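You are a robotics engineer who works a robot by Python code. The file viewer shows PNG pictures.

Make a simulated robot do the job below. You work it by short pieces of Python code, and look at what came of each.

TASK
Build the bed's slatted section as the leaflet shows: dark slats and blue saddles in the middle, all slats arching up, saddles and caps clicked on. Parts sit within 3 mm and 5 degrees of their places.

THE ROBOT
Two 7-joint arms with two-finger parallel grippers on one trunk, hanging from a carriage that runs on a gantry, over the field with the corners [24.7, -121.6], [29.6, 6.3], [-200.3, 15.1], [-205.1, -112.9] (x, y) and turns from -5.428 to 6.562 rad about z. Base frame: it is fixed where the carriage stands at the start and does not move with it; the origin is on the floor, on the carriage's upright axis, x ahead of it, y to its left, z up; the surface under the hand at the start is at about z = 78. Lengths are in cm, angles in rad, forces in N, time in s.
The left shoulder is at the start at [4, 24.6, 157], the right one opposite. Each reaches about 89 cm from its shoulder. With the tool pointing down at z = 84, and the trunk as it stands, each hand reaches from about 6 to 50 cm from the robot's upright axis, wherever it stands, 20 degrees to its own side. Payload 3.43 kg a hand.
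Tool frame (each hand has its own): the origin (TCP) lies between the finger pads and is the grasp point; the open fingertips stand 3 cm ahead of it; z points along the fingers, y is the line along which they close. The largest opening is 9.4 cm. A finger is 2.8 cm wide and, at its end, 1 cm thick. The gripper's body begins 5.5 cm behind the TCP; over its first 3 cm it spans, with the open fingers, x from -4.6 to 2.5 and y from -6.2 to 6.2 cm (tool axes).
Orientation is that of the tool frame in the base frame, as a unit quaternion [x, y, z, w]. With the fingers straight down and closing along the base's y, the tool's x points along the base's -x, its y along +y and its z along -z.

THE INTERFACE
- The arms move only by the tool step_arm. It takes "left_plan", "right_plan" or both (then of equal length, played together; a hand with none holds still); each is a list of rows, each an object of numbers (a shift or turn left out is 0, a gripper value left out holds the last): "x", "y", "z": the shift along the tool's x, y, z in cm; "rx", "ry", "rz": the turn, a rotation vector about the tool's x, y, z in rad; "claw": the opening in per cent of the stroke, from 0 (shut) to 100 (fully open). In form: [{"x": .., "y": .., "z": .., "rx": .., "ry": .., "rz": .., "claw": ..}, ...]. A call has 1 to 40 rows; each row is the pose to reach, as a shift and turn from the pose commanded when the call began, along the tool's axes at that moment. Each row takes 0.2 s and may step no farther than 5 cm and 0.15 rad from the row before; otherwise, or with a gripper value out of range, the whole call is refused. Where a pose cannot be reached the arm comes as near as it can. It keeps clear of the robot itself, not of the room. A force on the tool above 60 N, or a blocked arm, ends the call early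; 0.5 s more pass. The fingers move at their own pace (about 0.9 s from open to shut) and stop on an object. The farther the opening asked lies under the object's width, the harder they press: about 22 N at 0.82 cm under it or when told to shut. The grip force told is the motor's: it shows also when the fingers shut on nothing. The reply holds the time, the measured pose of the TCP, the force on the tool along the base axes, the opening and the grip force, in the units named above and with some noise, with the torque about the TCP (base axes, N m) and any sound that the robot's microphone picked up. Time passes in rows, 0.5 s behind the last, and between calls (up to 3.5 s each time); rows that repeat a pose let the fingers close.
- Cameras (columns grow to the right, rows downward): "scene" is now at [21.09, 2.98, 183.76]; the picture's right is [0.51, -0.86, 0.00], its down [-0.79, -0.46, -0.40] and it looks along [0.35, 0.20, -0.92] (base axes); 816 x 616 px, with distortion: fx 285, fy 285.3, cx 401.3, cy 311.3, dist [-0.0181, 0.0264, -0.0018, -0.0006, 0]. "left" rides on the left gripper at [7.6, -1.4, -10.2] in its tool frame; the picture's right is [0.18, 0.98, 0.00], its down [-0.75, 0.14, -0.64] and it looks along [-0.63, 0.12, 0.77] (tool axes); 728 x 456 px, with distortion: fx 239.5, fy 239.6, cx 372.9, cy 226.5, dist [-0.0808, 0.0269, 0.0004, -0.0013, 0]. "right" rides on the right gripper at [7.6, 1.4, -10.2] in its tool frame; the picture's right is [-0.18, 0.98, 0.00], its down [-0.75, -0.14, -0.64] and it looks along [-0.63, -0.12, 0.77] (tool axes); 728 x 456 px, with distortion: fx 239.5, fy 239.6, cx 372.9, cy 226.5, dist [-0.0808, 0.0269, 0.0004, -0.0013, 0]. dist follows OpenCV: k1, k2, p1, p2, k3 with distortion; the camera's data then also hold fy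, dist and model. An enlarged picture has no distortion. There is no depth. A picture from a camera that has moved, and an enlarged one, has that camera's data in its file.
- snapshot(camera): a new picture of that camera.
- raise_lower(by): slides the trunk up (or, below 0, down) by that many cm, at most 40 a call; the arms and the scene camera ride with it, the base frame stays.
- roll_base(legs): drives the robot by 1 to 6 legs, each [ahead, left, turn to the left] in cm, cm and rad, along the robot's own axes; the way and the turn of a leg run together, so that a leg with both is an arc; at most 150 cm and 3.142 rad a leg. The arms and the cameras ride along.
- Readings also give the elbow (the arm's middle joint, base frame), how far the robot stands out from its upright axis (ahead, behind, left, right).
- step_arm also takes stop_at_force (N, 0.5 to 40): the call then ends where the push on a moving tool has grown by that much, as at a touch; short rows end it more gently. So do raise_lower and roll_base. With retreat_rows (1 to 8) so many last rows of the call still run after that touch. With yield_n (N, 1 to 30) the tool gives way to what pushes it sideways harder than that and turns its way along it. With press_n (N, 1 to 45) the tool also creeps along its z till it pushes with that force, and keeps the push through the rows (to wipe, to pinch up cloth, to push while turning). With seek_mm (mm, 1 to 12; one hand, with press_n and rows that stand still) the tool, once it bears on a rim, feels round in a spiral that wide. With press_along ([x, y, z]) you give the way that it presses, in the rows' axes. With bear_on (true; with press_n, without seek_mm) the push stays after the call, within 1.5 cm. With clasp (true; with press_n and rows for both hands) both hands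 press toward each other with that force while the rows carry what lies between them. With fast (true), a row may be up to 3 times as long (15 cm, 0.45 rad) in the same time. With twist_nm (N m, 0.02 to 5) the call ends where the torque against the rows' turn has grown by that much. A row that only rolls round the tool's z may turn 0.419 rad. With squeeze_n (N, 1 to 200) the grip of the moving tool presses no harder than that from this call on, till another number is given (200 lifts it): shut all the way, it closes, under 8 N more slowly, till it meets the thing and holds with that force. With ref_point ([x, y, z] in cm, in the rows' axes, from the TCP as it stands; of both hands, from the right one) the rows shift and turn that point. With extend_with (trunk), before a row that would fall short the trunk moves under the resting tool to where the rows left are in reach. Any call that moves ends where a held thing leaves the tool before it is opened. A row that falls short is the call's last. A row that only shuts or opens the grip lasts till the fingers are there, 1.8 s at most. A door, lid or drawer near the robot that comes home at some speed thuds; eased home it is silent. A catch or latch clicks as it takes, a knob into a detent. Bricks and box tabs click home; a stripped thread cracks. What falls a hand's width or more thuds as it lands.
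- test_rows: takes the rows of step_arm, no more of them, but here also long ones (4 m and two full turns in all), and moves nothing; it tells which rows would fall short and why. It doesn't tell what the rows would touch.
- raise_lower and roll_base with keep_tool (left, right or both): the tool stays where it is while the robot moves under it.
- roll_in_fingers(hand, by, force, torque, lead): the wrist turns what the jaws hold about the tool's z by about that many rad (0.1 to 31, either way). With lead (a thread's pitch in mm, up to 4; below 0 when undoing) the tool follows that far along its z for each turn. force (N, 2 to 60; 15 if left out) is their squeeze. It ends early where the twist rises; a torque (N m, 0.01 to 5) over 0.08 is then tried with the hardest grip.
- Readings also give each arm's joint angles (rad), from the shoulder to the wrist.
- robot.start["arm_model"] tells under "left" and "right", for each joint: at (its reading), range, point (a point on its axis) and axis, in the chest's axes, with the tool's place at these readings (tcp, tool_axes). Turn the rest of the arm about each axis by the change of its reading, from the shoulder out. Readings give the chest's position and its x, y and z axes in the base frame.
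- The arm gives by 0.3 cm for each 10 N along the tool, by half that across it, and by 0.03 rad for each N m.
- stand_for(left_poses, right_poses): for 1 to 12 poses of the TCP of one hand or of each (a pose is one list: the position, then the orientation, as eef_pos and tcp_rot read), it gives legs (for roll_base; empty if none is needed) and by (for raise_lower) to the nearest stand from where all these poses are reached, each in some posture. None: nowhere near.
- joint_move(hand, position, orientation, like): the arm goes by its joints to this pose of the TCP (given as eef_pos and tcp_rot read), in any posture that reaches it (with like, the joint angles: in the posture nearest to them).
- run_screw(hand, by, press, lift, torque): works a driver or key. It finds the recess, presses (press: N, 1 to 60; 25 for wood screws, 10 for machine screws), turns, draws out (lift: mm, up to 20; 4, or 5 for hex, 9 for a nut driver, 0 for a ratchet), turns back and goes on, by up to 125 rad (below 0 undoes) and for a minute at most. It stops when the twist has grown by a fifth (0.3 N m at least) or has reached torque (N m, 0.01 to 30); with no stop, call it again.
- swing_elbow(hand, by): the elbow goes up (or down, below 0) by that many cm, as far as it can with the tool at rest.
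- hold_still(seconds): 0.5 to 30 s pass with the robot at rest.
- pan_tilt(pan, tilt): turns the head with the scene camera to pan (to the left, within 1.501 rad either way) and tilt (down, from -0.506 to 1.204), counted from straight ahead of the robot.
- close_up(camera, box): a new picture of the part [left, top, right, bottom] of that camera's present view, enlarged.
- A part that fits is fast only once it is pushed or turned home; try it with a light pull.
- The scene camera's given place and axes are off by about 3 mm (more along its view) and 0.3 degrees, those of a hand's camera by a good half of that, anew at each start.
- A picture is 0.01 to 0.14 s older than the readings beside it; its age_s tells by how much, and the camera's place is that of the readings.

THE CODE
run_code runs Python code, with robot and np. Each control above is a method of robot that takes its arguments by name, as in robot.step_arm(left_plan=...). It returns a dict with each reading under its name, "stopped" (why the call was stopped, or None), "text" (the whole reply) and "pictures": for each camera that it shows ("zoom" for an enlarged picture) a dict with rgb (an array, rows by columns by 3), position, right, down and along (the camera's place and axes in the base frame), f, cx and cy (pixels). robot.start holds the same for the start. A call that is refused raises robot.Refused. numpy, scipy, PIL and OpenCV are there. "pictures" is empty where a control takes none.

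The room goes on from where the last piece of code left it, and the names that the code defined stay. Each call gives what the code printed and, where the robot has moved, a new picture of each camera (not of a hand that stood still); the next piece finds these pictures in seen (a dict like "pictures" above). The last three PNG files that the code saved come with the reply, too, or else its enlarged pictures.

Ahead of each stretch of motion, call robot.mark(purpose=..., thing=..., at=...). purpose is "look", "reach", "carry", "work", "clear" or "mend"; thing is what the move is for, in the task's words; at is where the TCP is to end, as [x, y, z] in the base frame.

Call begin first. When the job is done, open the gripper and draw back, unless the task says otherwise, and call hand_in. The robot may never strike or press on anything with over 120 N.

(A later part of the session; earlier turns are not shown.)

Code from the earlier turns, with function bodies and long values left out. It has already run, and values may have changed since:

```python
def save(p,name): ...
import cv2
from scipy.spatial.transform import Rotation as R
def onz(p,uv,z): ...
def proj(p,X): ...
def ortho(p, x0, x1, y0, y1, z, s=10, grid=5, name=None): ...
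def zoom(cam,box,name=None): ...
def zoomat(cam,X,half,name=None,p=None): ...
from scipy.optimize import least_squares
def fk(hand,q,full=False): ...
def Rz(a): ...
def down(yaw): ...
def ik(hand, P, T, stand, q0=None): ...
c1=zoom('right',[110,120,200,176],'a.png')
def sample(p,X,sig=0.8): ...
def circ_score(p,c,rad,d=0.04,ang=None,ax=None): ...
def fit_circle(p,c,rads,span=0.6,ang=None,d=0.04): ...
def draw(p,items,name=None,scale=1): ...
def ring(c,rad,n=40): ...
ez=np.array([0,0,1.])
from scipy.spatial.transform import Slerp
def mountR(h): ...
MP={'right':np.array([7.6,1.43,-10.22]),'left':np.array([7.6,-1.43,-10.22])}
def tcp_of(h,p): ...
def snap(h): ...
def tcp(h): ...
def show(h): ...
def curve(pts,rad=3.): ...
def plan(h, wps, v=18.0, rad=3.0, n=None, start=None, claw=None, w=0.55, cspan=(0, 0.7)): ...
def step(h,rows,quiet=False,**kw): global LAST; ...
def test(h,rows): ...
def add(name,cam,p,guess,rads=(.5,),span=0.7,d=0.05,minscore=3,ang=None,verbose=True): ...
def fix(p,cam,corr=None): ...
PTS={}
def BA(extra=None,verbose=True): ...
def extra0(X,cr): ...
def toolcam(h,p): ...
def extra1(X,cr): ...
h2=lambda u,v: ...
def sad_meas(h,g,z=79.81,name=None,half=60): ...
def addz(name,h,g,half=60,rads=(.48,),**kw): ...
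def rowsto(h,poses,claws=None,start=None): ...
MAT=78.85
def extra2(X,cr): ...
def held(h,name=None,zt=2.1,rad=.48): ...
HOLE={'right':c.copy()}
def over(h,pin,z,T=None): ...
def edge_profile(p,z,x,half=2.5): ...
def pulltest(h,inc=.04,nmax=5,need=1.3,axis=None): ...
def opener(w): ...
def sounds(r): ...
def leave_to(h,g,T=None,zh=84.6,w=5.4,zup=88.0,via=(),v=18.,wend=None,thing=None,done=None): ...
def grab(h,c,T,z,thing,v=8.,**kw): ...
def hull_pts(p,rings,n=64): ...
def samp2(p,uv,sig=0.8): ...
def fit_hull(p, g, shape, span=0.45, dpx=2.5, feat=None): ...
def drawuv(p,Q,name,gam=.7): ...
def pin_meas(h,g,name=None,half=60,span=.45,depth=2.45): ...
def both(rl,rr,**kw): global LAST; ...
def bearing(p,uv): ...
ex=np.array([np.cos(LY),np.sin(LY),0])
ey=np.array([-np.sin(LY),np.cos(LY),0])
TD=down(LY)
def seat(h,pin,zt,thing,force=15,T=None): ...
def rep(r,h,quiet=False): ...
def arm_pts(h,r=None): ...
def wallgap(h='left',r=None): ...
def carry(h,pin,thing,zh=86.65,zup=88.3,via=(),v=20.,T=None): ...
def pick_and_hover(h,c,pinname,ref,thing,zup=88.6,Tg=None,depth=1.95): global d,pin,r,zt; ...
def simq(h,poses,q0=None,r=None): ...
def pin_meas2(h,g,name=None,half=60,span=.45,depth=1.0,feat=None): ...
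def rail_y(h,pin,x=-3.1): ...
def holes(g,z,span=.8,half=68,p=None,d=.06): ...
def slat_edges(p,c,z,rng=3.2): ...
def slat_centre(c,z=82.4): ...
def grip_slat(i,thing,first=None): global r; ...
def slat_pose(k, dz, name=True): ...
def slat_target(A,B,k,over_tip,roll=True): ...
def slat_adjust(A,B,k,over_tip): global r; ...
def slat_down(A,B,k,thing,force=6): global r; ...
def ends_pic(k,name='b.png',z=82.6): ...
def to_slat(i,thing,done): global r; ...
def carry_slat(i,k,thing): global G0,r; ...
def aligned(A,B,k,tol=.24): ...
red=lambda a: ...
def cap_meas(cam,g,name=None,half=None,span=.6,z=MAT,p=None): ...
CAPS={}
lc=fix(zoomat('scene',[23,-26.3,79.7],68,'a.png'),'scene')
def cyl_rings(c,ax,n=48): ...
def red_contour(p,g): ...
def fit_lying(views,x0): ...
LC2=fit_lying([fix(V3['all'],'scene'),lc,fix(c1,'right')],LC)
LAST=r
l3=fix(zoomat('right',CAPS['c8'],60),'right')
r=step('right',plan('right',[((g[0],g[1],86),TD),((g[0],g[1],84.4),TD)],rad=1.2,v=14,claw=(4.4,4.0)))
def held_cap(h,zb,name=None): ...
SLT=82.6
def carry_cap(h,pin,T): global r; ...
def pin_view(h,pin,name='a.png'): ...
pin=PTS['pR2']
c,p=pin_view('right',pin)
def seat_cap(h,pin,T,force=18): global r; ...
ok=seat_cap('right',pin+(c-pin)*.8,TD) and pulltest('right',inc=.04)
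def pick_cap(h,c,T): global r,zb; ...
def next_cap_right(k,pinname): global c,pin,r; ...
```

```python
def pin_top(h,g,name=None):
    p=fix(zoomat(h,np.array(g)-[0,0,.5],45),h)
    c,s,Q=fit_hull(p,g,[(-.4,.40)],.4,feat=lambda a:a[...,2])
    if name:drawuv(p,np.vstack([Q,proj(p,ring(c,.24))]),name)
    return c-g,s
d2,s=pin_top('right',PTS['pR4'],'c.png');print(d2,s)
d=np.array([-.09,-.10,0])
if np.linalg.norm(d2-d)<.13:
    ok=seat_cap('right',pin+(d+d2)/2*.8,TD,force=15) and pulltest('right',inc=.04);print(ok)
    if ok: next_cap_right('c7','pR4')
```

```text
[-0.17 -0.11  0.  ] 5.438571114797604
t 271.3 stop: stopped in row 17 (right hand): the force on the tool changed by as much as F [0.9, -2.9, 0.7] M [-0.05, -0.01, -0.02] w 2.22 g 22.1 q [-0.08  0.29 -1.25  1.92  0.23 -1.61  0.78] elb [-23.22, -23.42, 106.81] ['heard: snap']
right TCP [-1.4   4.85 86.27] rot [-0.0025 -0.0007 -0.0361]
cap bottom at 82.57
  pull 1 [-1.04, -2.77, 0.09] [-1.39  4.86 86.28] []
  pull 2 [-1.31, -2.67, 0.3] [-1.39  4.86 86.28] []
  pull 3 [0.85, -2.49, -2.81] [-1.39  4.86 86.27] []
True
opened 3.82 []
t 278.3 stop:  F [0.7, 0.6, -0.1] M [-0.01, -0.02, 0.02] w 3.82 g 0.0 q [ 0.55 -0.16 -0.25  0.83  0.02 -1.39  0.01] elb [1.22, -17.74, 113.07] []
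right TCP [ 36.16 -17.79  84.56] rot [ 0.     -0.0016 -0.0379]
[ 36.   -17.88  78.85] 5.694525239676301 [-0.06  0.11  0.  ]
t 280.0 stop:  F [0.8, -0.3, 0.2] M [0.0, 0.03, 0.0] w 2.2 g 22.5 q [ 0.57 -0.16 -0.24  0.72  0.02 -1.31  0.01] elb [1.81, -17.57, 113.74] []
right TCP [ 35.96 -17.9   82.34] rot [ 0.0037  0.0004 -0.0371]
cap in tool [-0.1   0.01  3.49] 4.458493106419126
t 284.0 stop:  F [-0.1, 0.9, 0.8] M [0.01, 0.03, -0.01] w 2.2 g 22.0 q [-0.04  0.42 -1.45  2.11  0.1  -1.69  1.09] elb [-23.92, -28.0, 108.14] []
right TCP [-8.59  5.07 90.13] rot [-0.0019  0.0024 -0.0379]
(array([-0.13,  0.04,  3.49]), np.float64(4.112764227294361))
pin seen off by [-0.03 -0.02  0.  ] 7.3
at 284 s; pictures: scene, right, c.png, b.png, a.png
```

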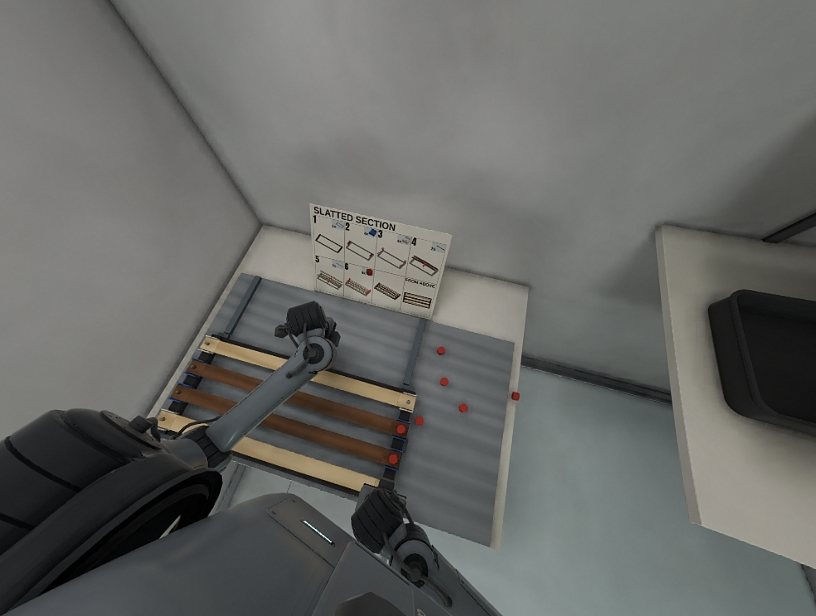

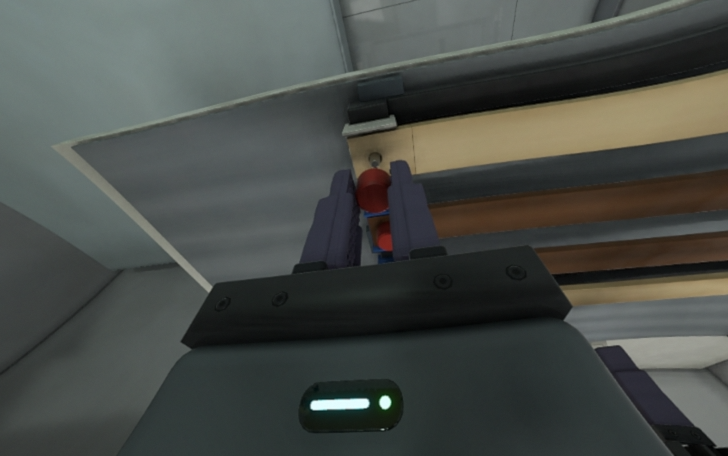

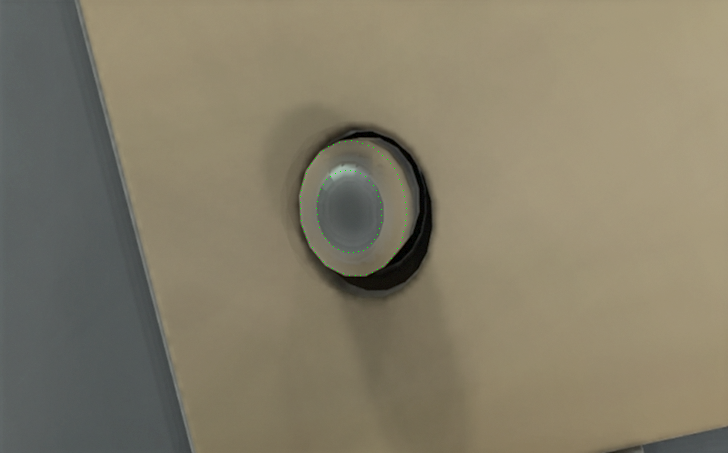

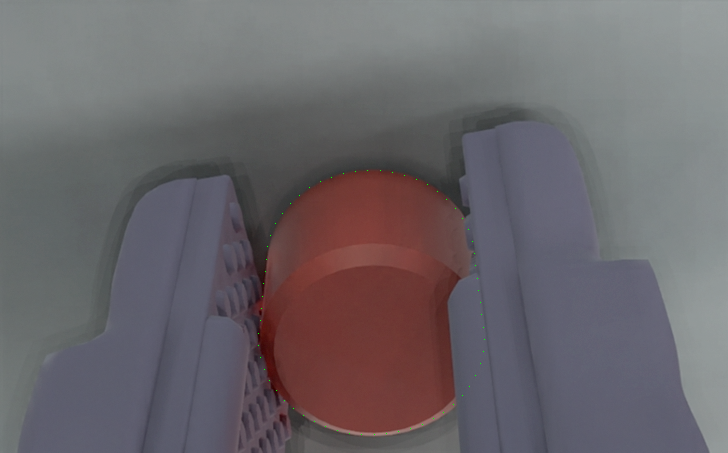

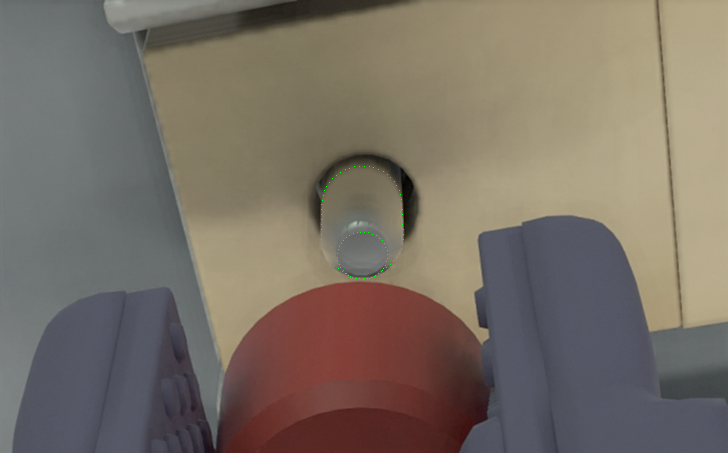

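```python
ok=seat_cap('right',c,TD,force=15) and pulltest('right',inc=.04);print(ok)
def cyl_rings(c,ax,n=48):
    ax=ax/np.linalg.norm(ax);u=np.cross(ax,[0,0,1.] if abs(ax[2])<.9 else[1.,0,0]);u/=np.linalg.norm(u);v=np.cross(ax,u);a=np.linspace(0,2*np.pi,n,endpoint=False)
    return np.vstack([c+ax*h+rr*(np.cos(a)[:,None]*u+np.sin(a)[:,None]*v) for h,rr in((.855,1.15),(-.715,1.15),(-.855,1.01))])
LC3=fit_lying([l3,lc,fix(c1,'right')],LC2)
print('table edge',onz(lc,(432,292),78.03),onz(lc,(415,340),78.03))
st=(-16.12,7.2,-0.298,140.2)
def Rx(a): return R.from_rotvec([a,0,0]).as_matrix()
def Ry(a): return R.from_rotvec([0,a,0]).as_matrix()
q0=np.array(LAST['right_joint angles'])
for a in(30,35,45,90):
  for sgn in(1,-1):
    T=Rz(LC3[3])@Rx(np.radians(a))@down(sgn*np.pi/2)   # closing along x, pointing toward +y
    Pp=LC3[:3]-T[:,2]*2.6
    q,e,m,el=ik('right',Pp,T,st,q0);pts=fk('right',q,True)[2]@Rz(st[2]).T+[st[0],st[1],st[3]]
    print('pick',a,sgn,'x',T[:,0],'err %.2f m %.2f'%(e,m),q,pts[3:6].round(0).tolist())
    if a<60:
      for yw in(np.pi/2,np.pi*.75,np.pi):
        T2=Rz(yw)@Rx(-np.pi/2)@Rz(-LC3[3])@T
        q2,e,m,el=ik('right',PTS['pR1']-T2[:,2]*2.6,T2,st,q);print('    place',round(yw,2),'z',T2[:,2],'x',T2[:,0],'err %.2f m %.2f'%(e,m),q2)
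```

```text
t 287.7 stop: stopped in row 16 (right hand): the force on the tool changed by as much as F [-2.3, -0.7, -0.5] M [0.0, 0.03, -0.03] w 2.2 g 21.9 q [-0.04  0.42 -1.45  2.    0.11 -1.58  1.09] elb [-23.69, -27.31, 107.87] ['heard: snap']
right TCP [-8.73  5.01 86.22] rot [ 0.0014 -0.0022 -0.0397]
cap bottom at 82.73
  pull 1 [-1.98, -0.44, -0.12] [-8.73  5.01 86.22] []
  pull 2 [-2.48, -0.83, 0.23] [-8.73  5.01 86.22] []
  pull 3 [-2.01, -0.17, -2.94] [-8.72  5.01 86.22] []
True
lying cap [ 23.41 -26.73  79.2   -0.01] rms 0.04
table edge [ 25.42 -27.67  78.03] [ 22.36 -27.34  78.03]
pick 30 1 x [-0.01 -0.87 -0.5 ] err 0.00 m 0.55 [ 0.97  0.54 -1.66  0.89 -0.91  0.37  0.05] [[0.0, -39.0, 123.0], [23.0, -39.0, 106.0], [23.0, -38.0, 98.0]]
    place 1.57 z [ 0.87 -0.   -0.5 ] x [ 0.5  -0.    0.87] err 0.01 m 0.03 [ 0.98 -0.25 -2.54  1.56 -0.79 -1.61  0.02]
    place 2.36 z [ 0.61  0.61 -0.5 ] x [0.35 0.35 0.87] err 0.00 m 0.48 [ 0.5   0.58 -1.83  1.7   0.38 -0.23 -2.53]
    place 3.14 z [ 0.    0.87 -0.5 ] x [0.   0.5  0.87] err 6.50 m 0.00 [ 0.66 -0.09 -0.51  0.03 -1.4  -0.06  2.29]
pick 30 -1 x [0.01 0.87 0.5 ] err 0.01 m 0.32 [ 0.44 -0.08  0.69  0.86 -0.98 -1.57  1.72] [[-3.0, -22.0, 111.0], [16.0, -38.0, 97.0], [23.0, -38.0, 98.0]]
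    place 1.57 z [ 0.87 -0.   -0.5 ] x [-0.5  -0.   -0.87] err 0.00 m 0.55 [-0.28  0.15 -1.16  1.55  0.86 -0.21  0.08]
    place 2.36 z [ 0.61  0.61 -0.5 ] x [-0.35 -0.35 -0.87] err 0.00 m 0.81 [-0.11  0.48 -0.96  1.71 -0.14 -0.18  0.15]
    place 3.14 z [ 0.    0.87 -0.5 ] x [ 0.   -0.5  -0.87] err 1.74 m 0.00 [ 1.1  -0.4   2.57  1.08  1.4  -0.26  1.75]
pick 35 1 x [-0.01 -0.82 -0.57] err 0.00 m 0.57 [ 0.98  0.5  -1.71  0.79 -0.9   0.53  0.01] [[1.0, -38.0, 122.0], [23.0, -40.0, 105.0], [23.0, -39.0, 97.0]]
    place 1.57 z [ 0.82 -0.   -0.57] x [ 0.57 -0.    0.82] err 0.01 m 0.06 [ 1.03 -0.21 -2.5   1.63 -0.65 -1.53 -0.14]
    place 2.36 z [ 0.58  0.58 -0.57] x [0.41 0.41 0.82] err 0.00 m 0.51 [ 0.53  0.58 -1.82  1.74  0.3  -0.34 -2.49]
    place 3.14 z [ 0.    0.82 -0.57] x [0.   0.57 0.82] err 7.87 m 0.00 [ 0.69 -0.11 -0.59  0.03 -1.36 -0.06  2.35]
pick 35 -1 x [0.01 0.82 0.57] err 0.01 m 0.36 [ 0.5  -0.04  0.76  0.72 -1.02 -1.56  1.72] [[-2.0, -24.0, 112.0], [15.0, -40.0, 96.0], [23.0, -39.0, 97.0]]
    place 1.57 z [ 0.82 -0.   -0.57] x [-0.57 -0.   -0.82] err 0.00 m 0.56 [-0.26  0.15 -1.17  1.6   0.87 -0.34  0.05]
    place 2.36 z [ 0.58  0.58 -0.57] x [-0.41 -0.41 -0.82] err 0.00 m 0.77 [-0.13  0.45 -0.9   1.75 -0.2  -0.32  0.13]
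    place 3.14 z [ 0.    0.82 -0.57] x [ 0.   -0.57 -0.82] err 3.53 m 0.00 [ 1.12 -0.4   2.57  1.09  1.36 -0.23  1.77]
pick 45 1 x [-0.01 -0.71 -0.71] err 0.00 m 0.54 [ 0.99  0.41 -1.94  0.58 -0.73  0.93  0.08] [[2.0, -36.0, 122.0], [23.0, -41.0, 102.0], [23.0, -42.0, 94.0]]
    place 1.57 z [ 0.71 -0.   -0.71] x [ 0.71 -0.    0.71] err 0.01 m 0.19 [ 1.03 -0.02 -2.38  1.73 -0.24 -1.4  -0.71]
    place 2.36 z [ 0.5   0.5  -0.71] x [0.5  0.5  0.71] err 0.00 m 0.62 [ 0.6   0.56 -1.79  1.8   0.1  -0.56 -2.38]
    place 3.14 z [ 0.    0.71 -0.71] x [0.   0.71 0.71] err 0.02 m 0.00 [ 0.1   0.09 -0.42  1.39 -1.37 -0.64  3.  ]
pick 45 -1 x [0.01 0.71 0.71] err 0.00 m 0.41 [ 0.6   0.05  0.89  0.44 -0.87 -1.56  1.5 ] [[-1.0, -28.0, 113.0], [15.0, -42.0, 95.0], [23.0, -42.0, 94.0]]
    place 1.57 z [ 0.71 -0.   -0.71] x [-0.71 -0.   -0.71] err 0.00 m 0.56 [-0.2   0.15 -1.2   1.67  0.9  -0.61  0.02]
    place 2.36 z [ 0.5   0.5  -0.71] x [-0.5  -0.5  -0.71] err 0.00 m 0.71 [-0.06  0.44 -0.95  1.8  -0.24 -0.58  0.22]
    place 3.14 z [ 0.    0.71 -0.71] x [ 0.   -0.71 -0.71] err 7.12 m 0.00 [ 1.14 -0.4   2.57  1.07  1.27 -0.17  1.83]
pick 90 1 x [-0. -0. -1.] err 8.79 m 0.14 [ 0.71  0.31 -1.81  0.18 -0.    1.73  0.61] [[-2.0, -31.0, 115.0], [13.0, -43.0, 93.0], [17.0, -45.0, 87.0]]
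pick 90 -1 x [-0.  0.  1.] err 10.55 m 0.00 [ 0.79  0.28 -1.94  0.17 -0.75  1.75  3.  ] [[0.0, -31.0, 116.0], [17.0, -42.0, 96.0], [16.0, -45.0, 88.0]]
at 290 s; pictures: scene, right
```

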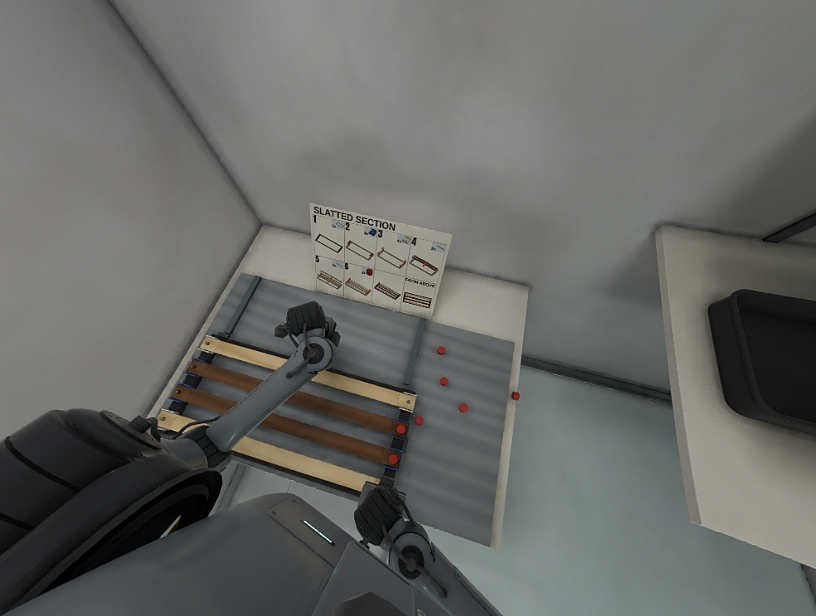

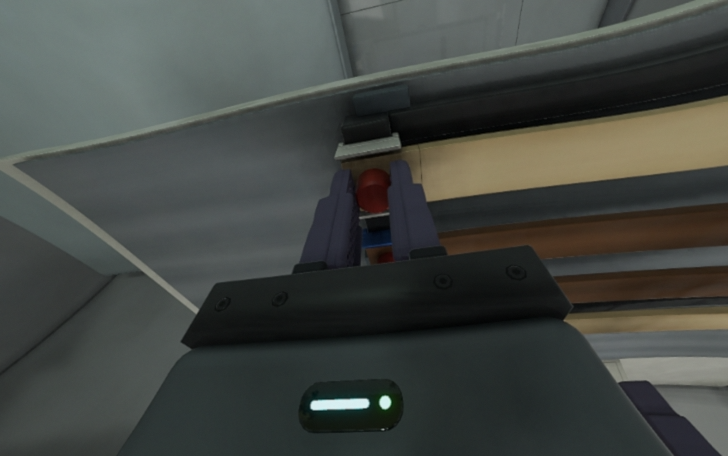

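```python
AX=0.0;aa=np.radians(35)
TP=Rz(AX)@Rx(aa)@down(-np.pi/2)
C8=LC3[:3].copy()
corner=C8+np.array([0,.45,0])          # front corner of the fingertips
PP=corner-TP[:,0]*1.4-TP[:,2]*3.0;print('pick TCP',PP,TP)
def shelf_gap(pts):
    seg=np.vstack([pts[i]+(pts[i+1]-pts[i])*f for i in(1,3,4) for f in np.linspace(0,1,15)] + [pts[2]+(pts[3]-pts[2])*f for f in np.linspace(0,1,15)])
    u=(seg-[4.0,-41.6,0])@np.stack([ex,ey,ez],1)
    d=np.stack([np.maximum(-u[:,0],0),np.maximum(u[:,1],0),np.maximum(np.maximum(110.5-u[:,2],u[:,2]-115),0)],1);return np.linalg.norm(d,axis=1).min()
P,T=tcp('right');robot.mark(purpose='clear',thing='cap',at=list(P+[0,0,3]))
r=robot.step_arm(right_plan=opener(3.8));LAST=r;print(r['right_width'],sounds(r))
P,T=tcp('right')
pre=PP+np.array([-1,5,6.5]);Tpre=Rx(np.radians(20))@down(-np.pi/2)
rows=plan('right',[((P[0],P[1],89.6),T),(pre,Tpre)],rad=1.5,v=18,w=.6,start=(P,T))
poses=[(P+T@np.array([x['x'],x['y'],x['z']]),T@R.from_rotvec([x['rx'],x['ry'],x['rz']]).as_matrix()) for x in rows]
extra=[(PP-TP[:,2]*3.5,TP),(PP,TP)]
for q,e,pts in simq('right',poses+extra)[::-3][::-1]: print(q,round(e,2),round(shelf_gap(pts),1))
t=test('right',rows+rowsto('right',extra,start=(P,T)))
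robot.mark(purpose='reach',thing='cap',at=list(PP))
if 'every row' in t['text']:
    r=step('right',rows);print('shelf gap',shelf_gap(arm_pts('right')))
    for q,e,pts in simq('right',extra): print(q,round(e,2),round(shelf_gap(pts),1))
```

```text
pick TCP [ 23.41 -29.15  80.85] [[-0.    1.    0.  ]
 [ 0.82  0.    0.57]
 [ 0.57  0.   -0.82]]
3.78 []
[-0.04  0.42 -1.45  2.06  0.11 -1.64  1.09] 0.0 31.1
[-0.28  0.37 -1.02  2.11  0.23 -1.64  0.84] 0.0 35.5
[-0.38  0.13 -0.59  2.04  0.32 -1.69  0.61] 0.0 32.8
[-0.26 -0.07 -0.29  1.89  0.4  -1.76  0.54] 0.0 25.4
[-0.03 -0.17 -0.06  1.67  0.49 -1.79  0.57] 0.0 18.2
[ 0.19 -0.2   0.13  1.44  0.55 -1.76  0.64] 0.0 13.0
[ 0.49 -0.17  0.63  0.89  0.38 -1.65  0.46] 0.0 13.3
every row is in reach
t 294.6 stop:  F [0.6, 1.0, 0.0] M [-0.05, 0.01, 0.02] w 3.78 g 0.1 q [ 0.2  -0.2   0.11  1.42  0.67 -1.76  0.55] elb [-8.24, -14.27, 108.15] []
right TCP [ 22.26 -24.13  87.15] rot [ 0.2813  0.2744 -1.5499]
shelf gap 12.924197745129737
[ 0.49 -0.15  0.58  0.96  0.48 -1.75  0.39] 0.01 10.3
[ 0.5  -0.17  0.63  0.87  0.46 -1.64  0.39] 0.0 13.3
at 295 s; pictures: scene, right
```

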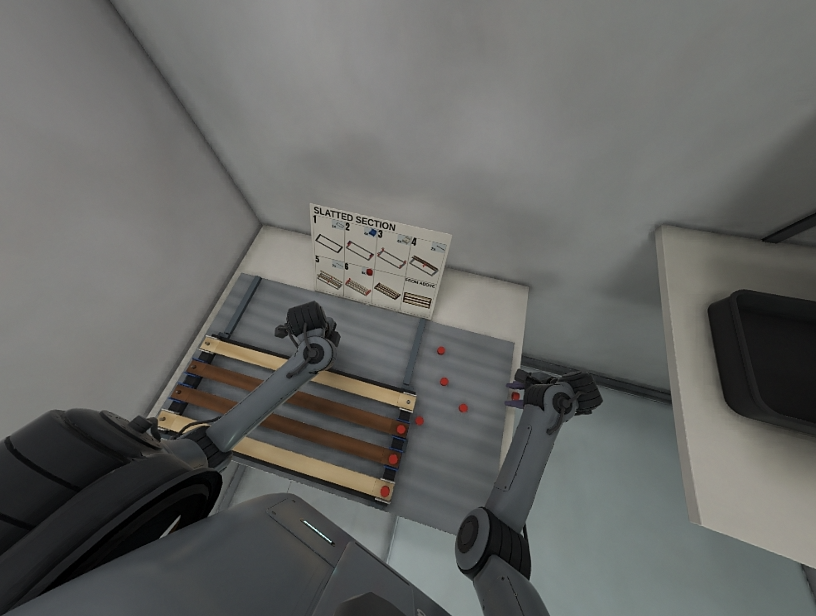

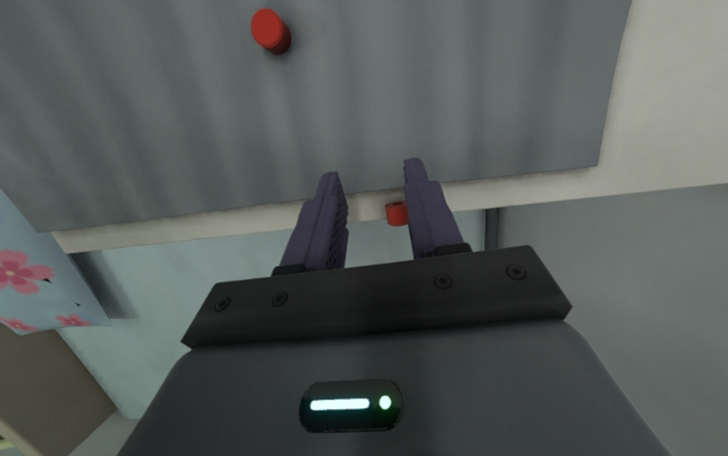

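```python
r=step('right',plan('right',[(PP+[0,0,3.6],TP),(PP+[0,0,2.5],TP)],rad=.8,v=10,w=.45));print('shelf gap',shelf_gap(arm_pts('right')))
l4=fix(zoomat('right',C8,50),'right')
def fit_lying_xy(p,x0):
    C=red_contour(p,x0[:3])[::3]
    def f(x):
        c=np.array([x[0],x[1],x0[2]]);H=cv2.convexHull(proj(p,cyl_rings(c,Rz(x[2])@np.array([0,1.,0]))).astype('float32'))
        return np.array([cv2.pointPolygonTest(H,(float(u),float(v)),True) for u,v in C])
    s=least_squares(f,[x0[0],x0[1],x0[3]],jac=lambda x:np.stack([(f(x+e*.01)-f(x-e*.01))/.02 for e in np.eye(3)],1),loss='soft_l1');print(np.round(s.x,3),np.abs(s.fun).mean());return s.x
x=fit_lying_xy(l4,LC3)
draw(l4,[cyl_rings(np.r_[x[:2],C8[2]],Rz(x[2])@np.array([0,1.,0]))],'a.png')
```

```text
t 296.6 stop:  F [-0.2, -0.1, -0.3] M [0.01, 0.0, 0.01] w 3.78 g 0.1 q [ 0.48 -0.18  0.53  0.96  0.64 -1.74  0.28] elb [-1.17, -18.53, 111.83] []
right TCP [ 23.62 -29.13  83.58] rot [ 0.4746  0.4783 -1.5241]
shelf gap 11.264426621468958
[ 23.63 -26.56   0.  ] 2.828699552606666
at 297 s; pictures: scene, right, a.png
```

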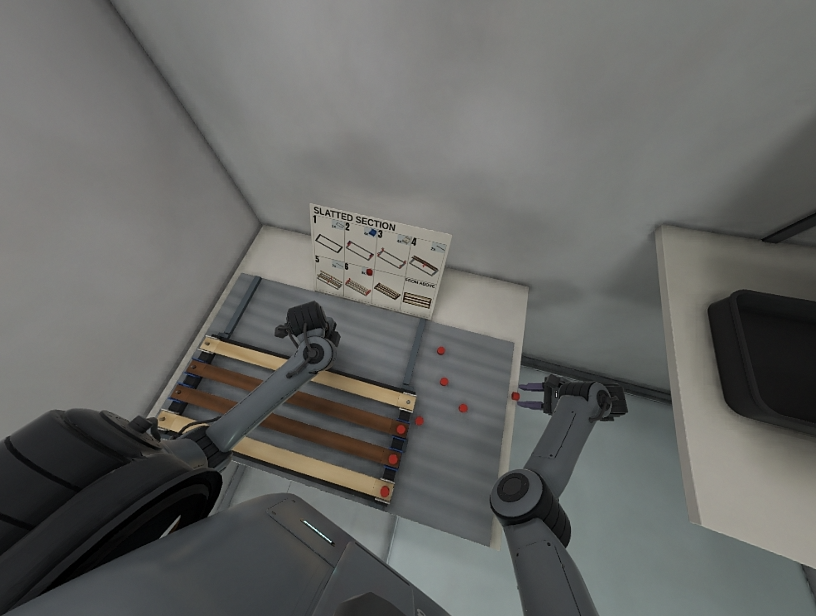

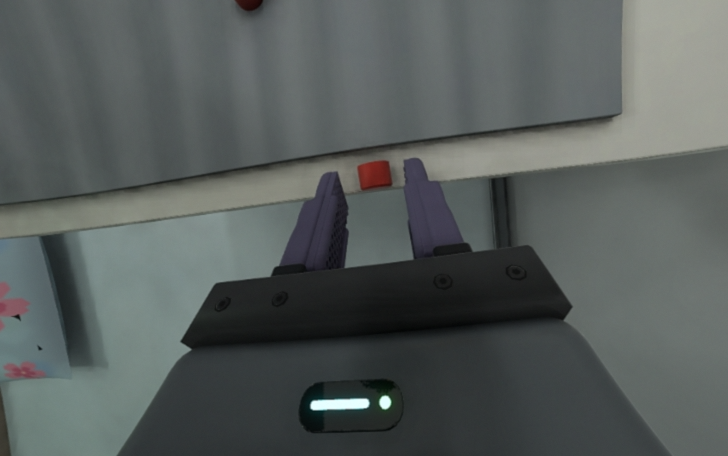

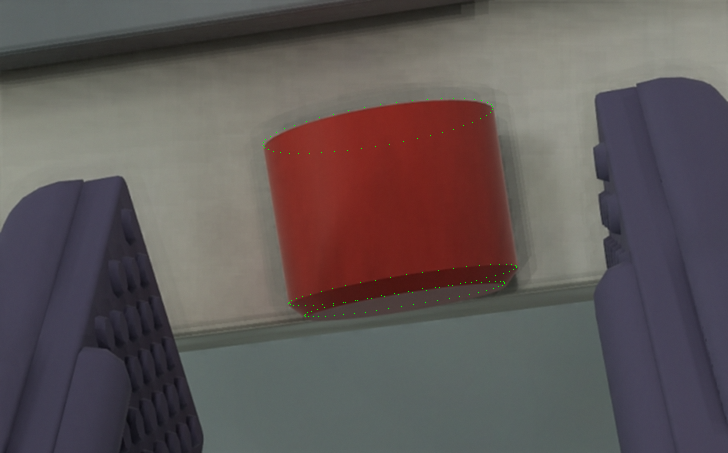

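```python
C8a=np.array([x[0],x[1],C8[2]])
print('table edge rel. to cap',onz(l4,(200,331),78.03)-C8a,onz(l4,(570,288),78.03)-C8a)
PPa=C8a+np.array([0,.45,0.02])-TP[:,0]*1.4-TP[:,2]*3.0
robot.mark(purpose='reach',thing='cap',at=list(PPa))
rows=rowsto('right',[(PPa+[0,0,z],TP) for z in(2.4,1.95,1.45,1.0,.65,.4,.2,.08,0)])
r=step('right',rows,stop_at_force=2.5)
l5=fix(zoomat('right',C8a,50),'right');x5=fit_lying_xy(l5,np.r_[C8a,0]);save(l5,'a.png')
P,T=tcp('right');cor=P+T[:,2]*3+T[:,0]*1.4;print('front corner rel. to cap',cor-np.r_[x5[:2],C8[2]])
zoomat('scene',C8a,68,'b.png')
```

```text
table edge rel. to cap [-2.34 -0.75 -1.17] [ 1.66 -0.94 -1.17]
t 298.7 stop:  F [-1.1, -0.1, 0.1] M [0.0, -0.01, 0.01] w 3.78 g 0.0 q [ 0.52 -0.17  0.61  0.84  0.59 -1.64  0.28] elb [0.02, -19.32, 112.36] []
right TCP [ 23.47 -28.99  80.86] rot [ 0.4746  0.4814 -1.5169]
[ 23.59 -26.51  -0.01] 4.726959181220702
front corner rel. to cap [-0.13  0.38  0.01]
at 299 s; pictures: scene, right, a.png, b.png
```

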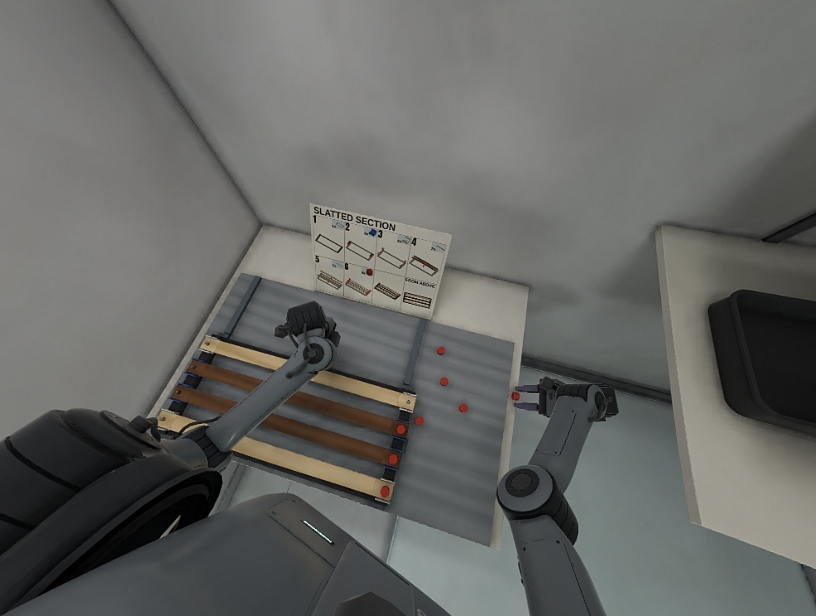

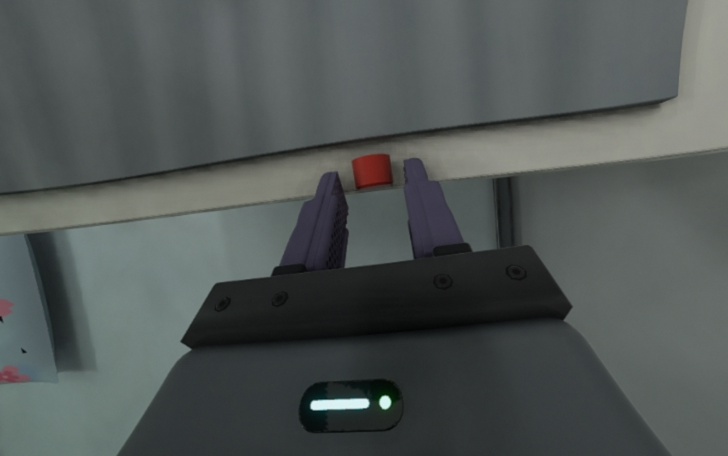

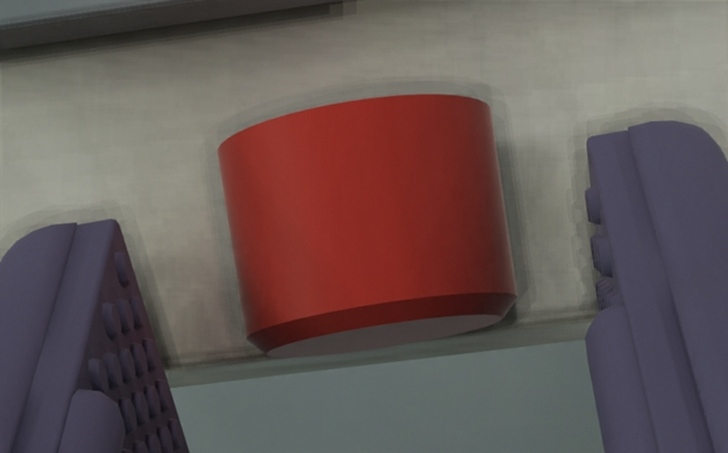

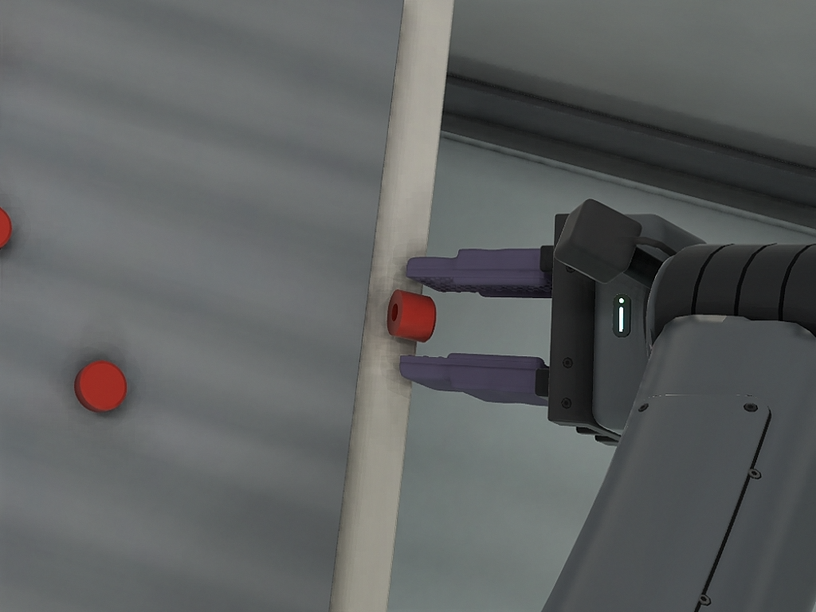

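```python
P,T=tcp('right')
rows=rowsto('right',[(P+[.1,.1,0],T)]*2,[3.2,0])
r=step('right',rows)
l6=fix(zoomat('right',C8a,50),'right');save(l6,'a.png')
s6=fix(zoomat('scene',C8a,68,'b.png'),'scene')
```

```text
t 299.5 stop:  F [-0.5, -0.4, 0.2] M [0.0, 0.01, -0.05] w 2.21 g 21.1 q [ 0.52 -0.17  0.61  0.84  0.59 -1.63  0.28] elb [0.02, -19.32, 112.36] []
right TCP [ 23.43 -29.12  80.89] rot [ 0.4734  0.4821 -1.5165]
at 300 s; pictures: scene, right, a.png, b.png
```

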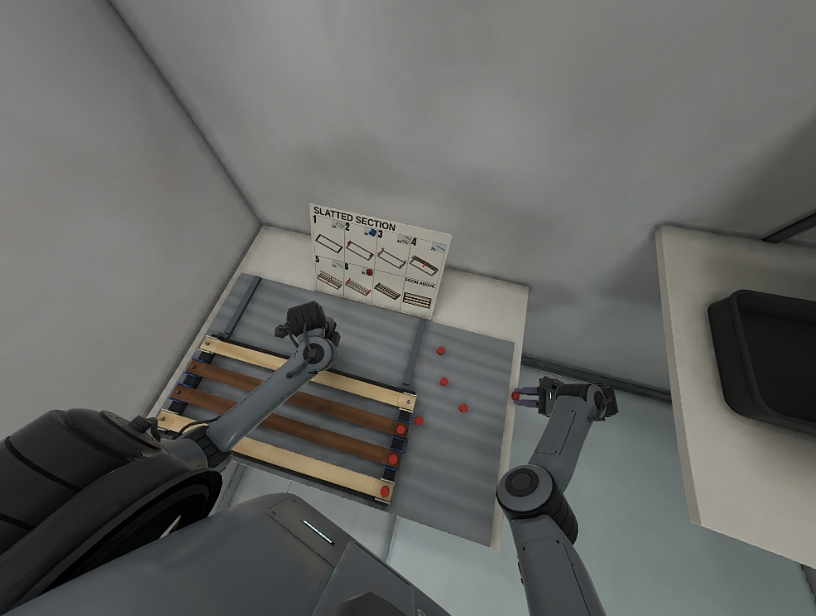

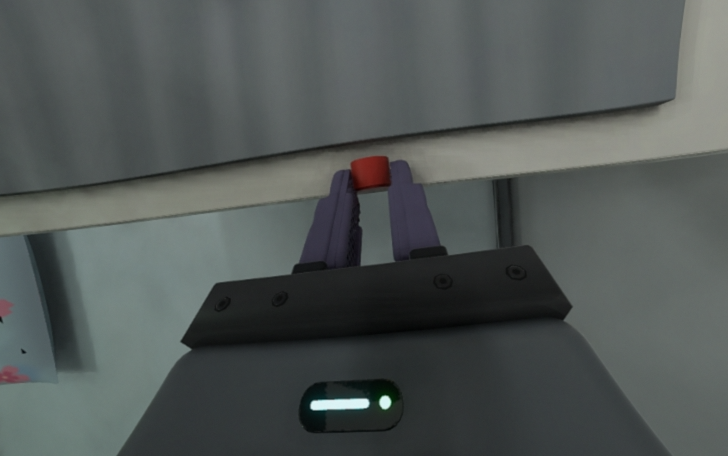

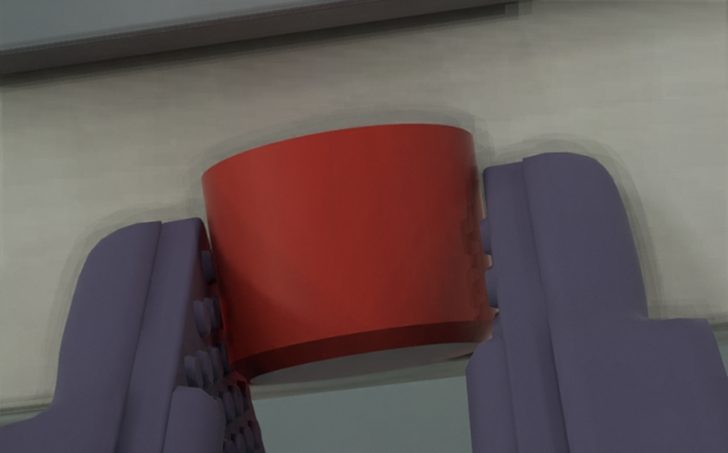

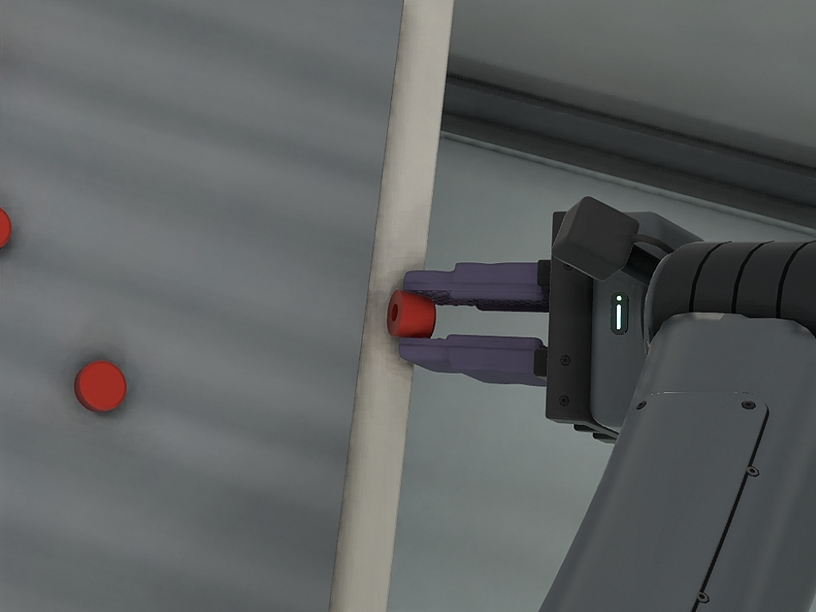

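```python
x6=fit_lying_xy(l6,np.r_[C8a-[.1,.1,0],0])
P,T=tcp('right');CT=T.T@(np.r_[x6[:2],C8[2]]-P);AT=T.T@np.array([0,1.,0]);print('cap centre in tool',CT,'axis',AT,'corner rel cap',P+T[:,2]*3+T[:,0]*1.4-np.r_[x6[:2],C8[2]])
T2=Rz(np.pi*.75)@Rx(-np.pi/2)@T
pin=PTS['pR1']
def tcp_for(cc,T): return np.array(cc)-T@CT
hov=tcp_for([pin[0],pin[1],83.75+.855+1.0],T2)
Tm=Slerp([0,1],R.from_matrix([T,T2]))
rows=plan('right',[(P+[0,.3,2.5],T),(P+[-2,7,7],Tm(.1).as_matrix()),(hov+[0,-2,3.0],Tm(.95).as_matrix()),(hov+[0,0,1.0],T2),(hov,T2)],rad=[1.5,4,2,.5],v=14,w=.62,start=(P,T))
print(len(rows))
poses=[(P+T@np.array([x['x'],x['y'],x['z']]),T@R.from_rotvec([x['rx'],x['ry'],x['rz']]).as_matrix()) for x in rows]
for (q,e,pts),(Pp,Tp) in list(zip(simq('right',poses),poses))[::-3][::-1]: print(q,round(e,2),round(shelf_gap(pts),1),'cam',(Pp+Tp@MP['right']).round(1),'cap',(Pp+Tp@CT).round(1))
t=test('right',rows+rowsto('right',[(hov-[0,0,3],T2)],start=(P,T)))
```

```text
[ 23.42 -26.72  -0.03] 4.903396265255783
cap centre in tool [1.   0.   2.76] axis [0.82 0.   0.57] corner rel cap [-0.01  0.47  0.03]
27
[ 0.41 -0.21  0.47  1.09  0.64 -1.77  0.26] 0.0 11.3 cam [ 24.  -26.8  97.1] cap [ 23.  -25.   82.6]
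[ 0.17 -0.32  0.26  1.48  0.63 -1.82  0.2 ] 0.0 13.3 cam [ 19.6 -19.3 100.5] cap [ 20.8 -18.6  86. ]
[ 0.04 -0.39  0.18  1.64  0.72 -1.71 -0.19] 0.01 16.7 cam [ 15.1 -15.9 100.2] cap [ 19.7 -15.8  86.3]
[ 0.02 -0.39  0.02  1.67  1.46 -1.67 -1.11] 1.13 20.3 cam [ 10.5 -12.5  98.9] cap [ 18.4 -12.3  86.6]
[-0.1  -0.39 -0.11  1.83  1.46 -1.67 -1.37] 4.19 22.8 cam [  6.7 -10.   97.1] cap [17.2 -8.7 87. ]
[-0.19 -0.39 -0.21  1.95  1.46 -1.68 -1.66] 7.18 25.0 cam [ 3.9 -8.3 94.9] cap [16.1 -5.  87.4]
[-0.26 -0.39 -0.29  2.03  1.46 -1.72 -1.98] 9.86 26.6 cam [ 2.4 -7.  92.9] cap [15.  -1.3 88. ]
[-0.3  -0.39 -0.31  2.06  1.46 -1.81 -2.34] 12.01 27.1 cam [ 2.4 -6.3 90.9] cap [14.1  2.  88.3]
[-0.29 -0.39 -0.29  2.    1.46 -1.86 -2.49] 14.52 27.4 cam [ 2.8 -4.9 87.6] cap [14.1  4.3 85.6]
right hand would fall short: row 9, 10, 11, 12, 13, 14, 15, 16, 17, 18, 19, 20, 21, 22, 23, 24, 25, 26, 27, 28 (row 9: joint 2, 3 at its end (1 is at the shoulder); short by 0.6 cm and 0.052 rad; another posture of the arm reaches the last pose; with extend_with the robot looks for a place from which the rows are in reach)
at 300 s; pictures: scene
```

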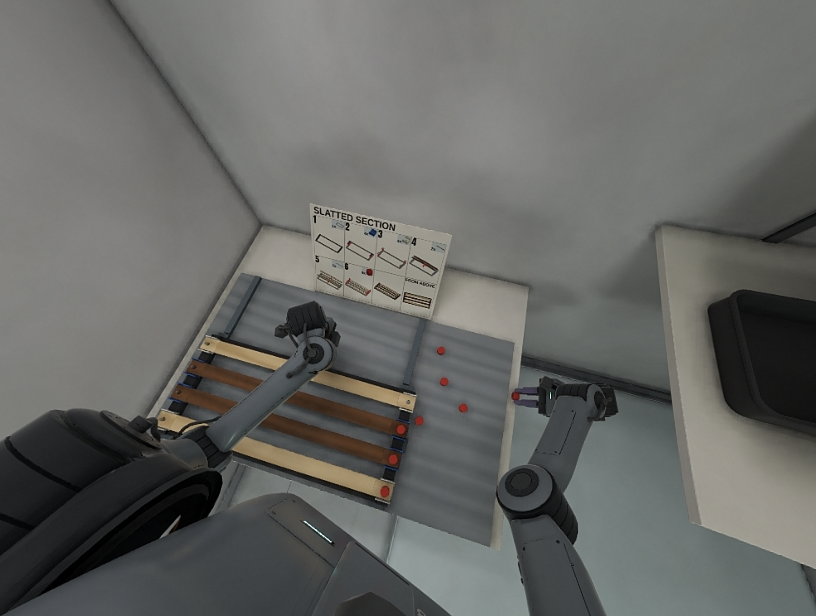

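```python
P,T=tcp('right')
Tb=Slerp([0,1],R.from_matrix([down(-.1),T2]))(.08).as_matrix()
wps=[(P+[0,.3,2.5],T),(np.array([21.5,-22,87.5]),Rx(.25)@down(-1.45)),(np.array([15.5,-7,90]),Tb),(hov+[0,0,2.0],T2),(hov,T2)]
rows=plan('right',wps,rad=[1.5,4,5,1],v=16,w=.66,start=(P,T));print(len(rows))
poses=[(P+T@np.array([x['x'],x['y'],x['z']]),T@R.from_rotvec([x['rx'],x['ry'],x['rz']]).as_matrix()) for x in rows]
sim=simq('right',poses)
for (q,e,pts),(Pp,Tp) in list(zip(sim,poses))[::-3][::-1]: print(q,round(e,2),round(shelf_gap(pts),1),'cam',(Pp+Tp@MP['right']).round(1),'cap',(Pp+Tp@CT).round(1))
t=test('right',rows+rowsto('right',[(hov-[0,0,3],T2)],start=(P,T)))
if 'every row' in t['text'] and max(s_[1] for s_ in sim)<.2:
    robot.mark(purpose='carry',thing='cap',at=list(tcp_for([pin[0],pin[1],SLT+.855],T2)))
    r=step('right',rows)
    P,T=tcp('right');cc=P+T@CT;print('cap centre',cc,'axis',T@AT)
    h7=fix(zoomat('right',cc-[0,0,1],60),'right');draw(h7,[cyl_rings(cc,T@AT),ring(pin,.24)],'a.png')
    s7=fix(zoomat('scene',cc,68),'scene');draw(s7,[cyl_rings(cc,T@AT)],'b.png')
```

```text
28
[ 0.52 -0.17  0.6   0.85  0.6  -1.65  0.28] 0.0 13.0 cam [ 24.9 -28.7  93.9] cap [ 23.4 -26.7  79.5]
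[ 0.26 -0.21  0.2   1.3   0.73 -1.75  0.36] 0.0 12.2 cam [ 23.3 -22.   98.1] cap [ 22.3 -23.   83.5]
[ 0.08 -0.12 -0.18  1.56  0.73 -1.74  0.41] 0.0 18.9 cam [ 19.6 -14.4  99.5] cap [ 20.2 -18.2  85.3]
[ 0.   -0.06 -0.33  1.67  0.62 -1.72  0.29] 0.0 23.7 cam [ 15.3 -10.7  99.7] cap [ 18.4 -14.7  85.9]
[-0.05  0.   -0.49  1.76  0.51 -1.7   0.18] 0.0 28.7 cam [11.3 -7.9 99.7] cap [ 16.6 -11.1  86.5]
[-0.07  0.08 -0.64  1.82  0.39 -1.66  0.07] 0.0 30.2 cam [ 8.1 -6.2 99.5] cap [15.2 -8.  86.9]
[-0.26  0.05 -0.59  1.94  0.23 -1.38 -0.12] 0.0 33.5 cam [ 4.6 -5.5 97.6] cap [14.7 -4.2 87. ]
[-0.47 -0.06 -0.39  1.98 -0.24 -1.04 -0.21] 0.0 33.4 cam [ 2.7 -5.4 94.3] cap [14.5 -0.5 87.2]
[-0.49  0.01 -0.33  1.91 -0.58 -0.67 -0.21] 0.0 31.8 cam [ 2.6 -5.1 90.6] cap [14.2  3.2 87.5]
[-0.46  0.03 -0.33  1.81 -0.61 -0.52 -0.27] 0.0 32.1 cam [ 2.8 -4.9 87.6] cap [14.1  4.3 85.6]
right hand would fall short: row 21 (row 21: the arm would meet the robot's body; short by 0.4 cm and 0.035 rad; another posture of the arm reaches the last pose; with extend_with the robot looks for a place from which the rows are in reach)
at 300 s; pictures: scene
```

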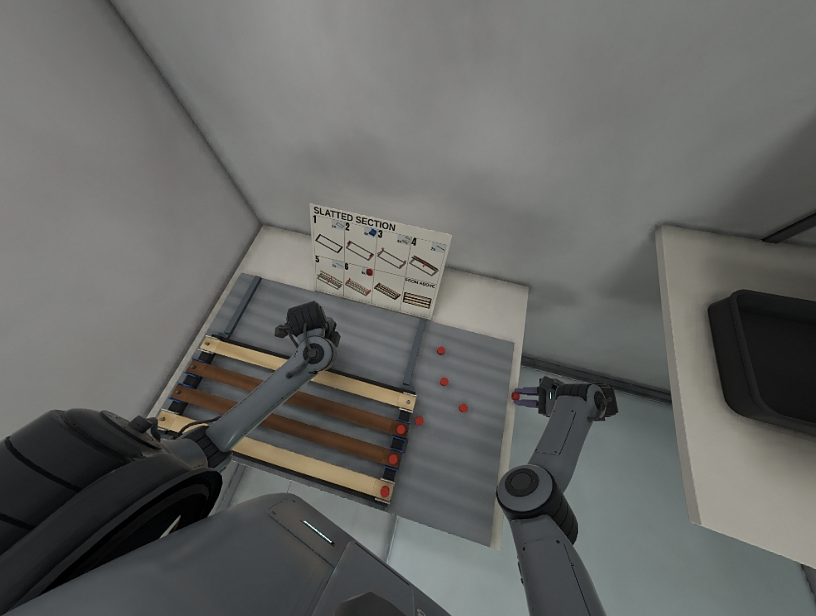

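```python
P,T=tcp('right');best=None
for az,bx,cx in((45,20,2.0),(45,22,3.5),(55,20,2.0),(55,22,3.5),(65,21,2.5)):
    T2=Rz(np.pi/2+np.radians(az))@Rx(-np.pi/2)@T;hov=tcp_for([pin[0],pin[1],83.75+.855+1.0],T2)
    Tb=Slerp([0,1],R.from_matrix([down(-.1),T2]))(.1).as_matrix()
    wps=[(P+[0,.3,2.5],T),(np.array([22,-22,87.5]),Rx(.25)@down(-1.45)),(np.array([bx,-5,90]),Tb),(hov+[cx,0,1.6],T2),(hov,T2)]
    rows=plan('right',wps,rad=[1.5,4,5,1],v=16,w=.64,start=(P,T))
    t=robot.test_rows(right_plan=rows+rowsto('right',[(hov-[0,0,z],T2) for z in(1,2,3)],start=(P,T)));print(az,bx,len(rows),t['text'][:150])
    if 'every row' in t['text'] and best is None: best=(rows,T2,hov)
if best:
    rows,T2,hov=best
    robot.mark(purpose='carry',thing='cap',at=list(tcp_for([pin[0],pin[1],SLT+.855],T2)))
    r=step('right',rows)
    P,T=tcp('right');cc=P+T@CT;print('cap centre',cc,'axis',T@AT)
    h7=fix(zoomat('right',cc-[0,0,1],60),'right');draw(h7,[cyl_rings(cc,T@AT),ring(pin,.24)],'a.png')
    s7=fix(zoomat('scene',cc,68),'scene');draw(s7,[cyl_rings(cc,T@AT)],'b.png')
```

```text
45 20 29 right hand would fall short: row 22 (row 22: the arm would meet the robot's body; short by 1.0 cm and 0.122 rad; another posture of the arm reaches th
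45 22 29 right hand would fall short: row 21 (row 21: the arm would meet the robot's body; short by 0.3 cm and 0.035 rad; another posture of the arm reaches th
55 20 29 right hand would fall short: row 21 (row 21: the arm would meet the robot's body; short by 0.9 cm and 0.122 rad; another posture of the arm reaches th
55 22 30 right hand would fall short: row 21 (row 21: the arm would meet the robot's body; short by 0.9 cm and 0.122 rad; another posture of the arm reaches th
65 21 31 right hand would fall short: row 21 (row 21: the arm would meet the robot's body; short by 0.7 cm and 0.105 rad; another posture of the arm reaches th
at 300 s; pictures: scene
```

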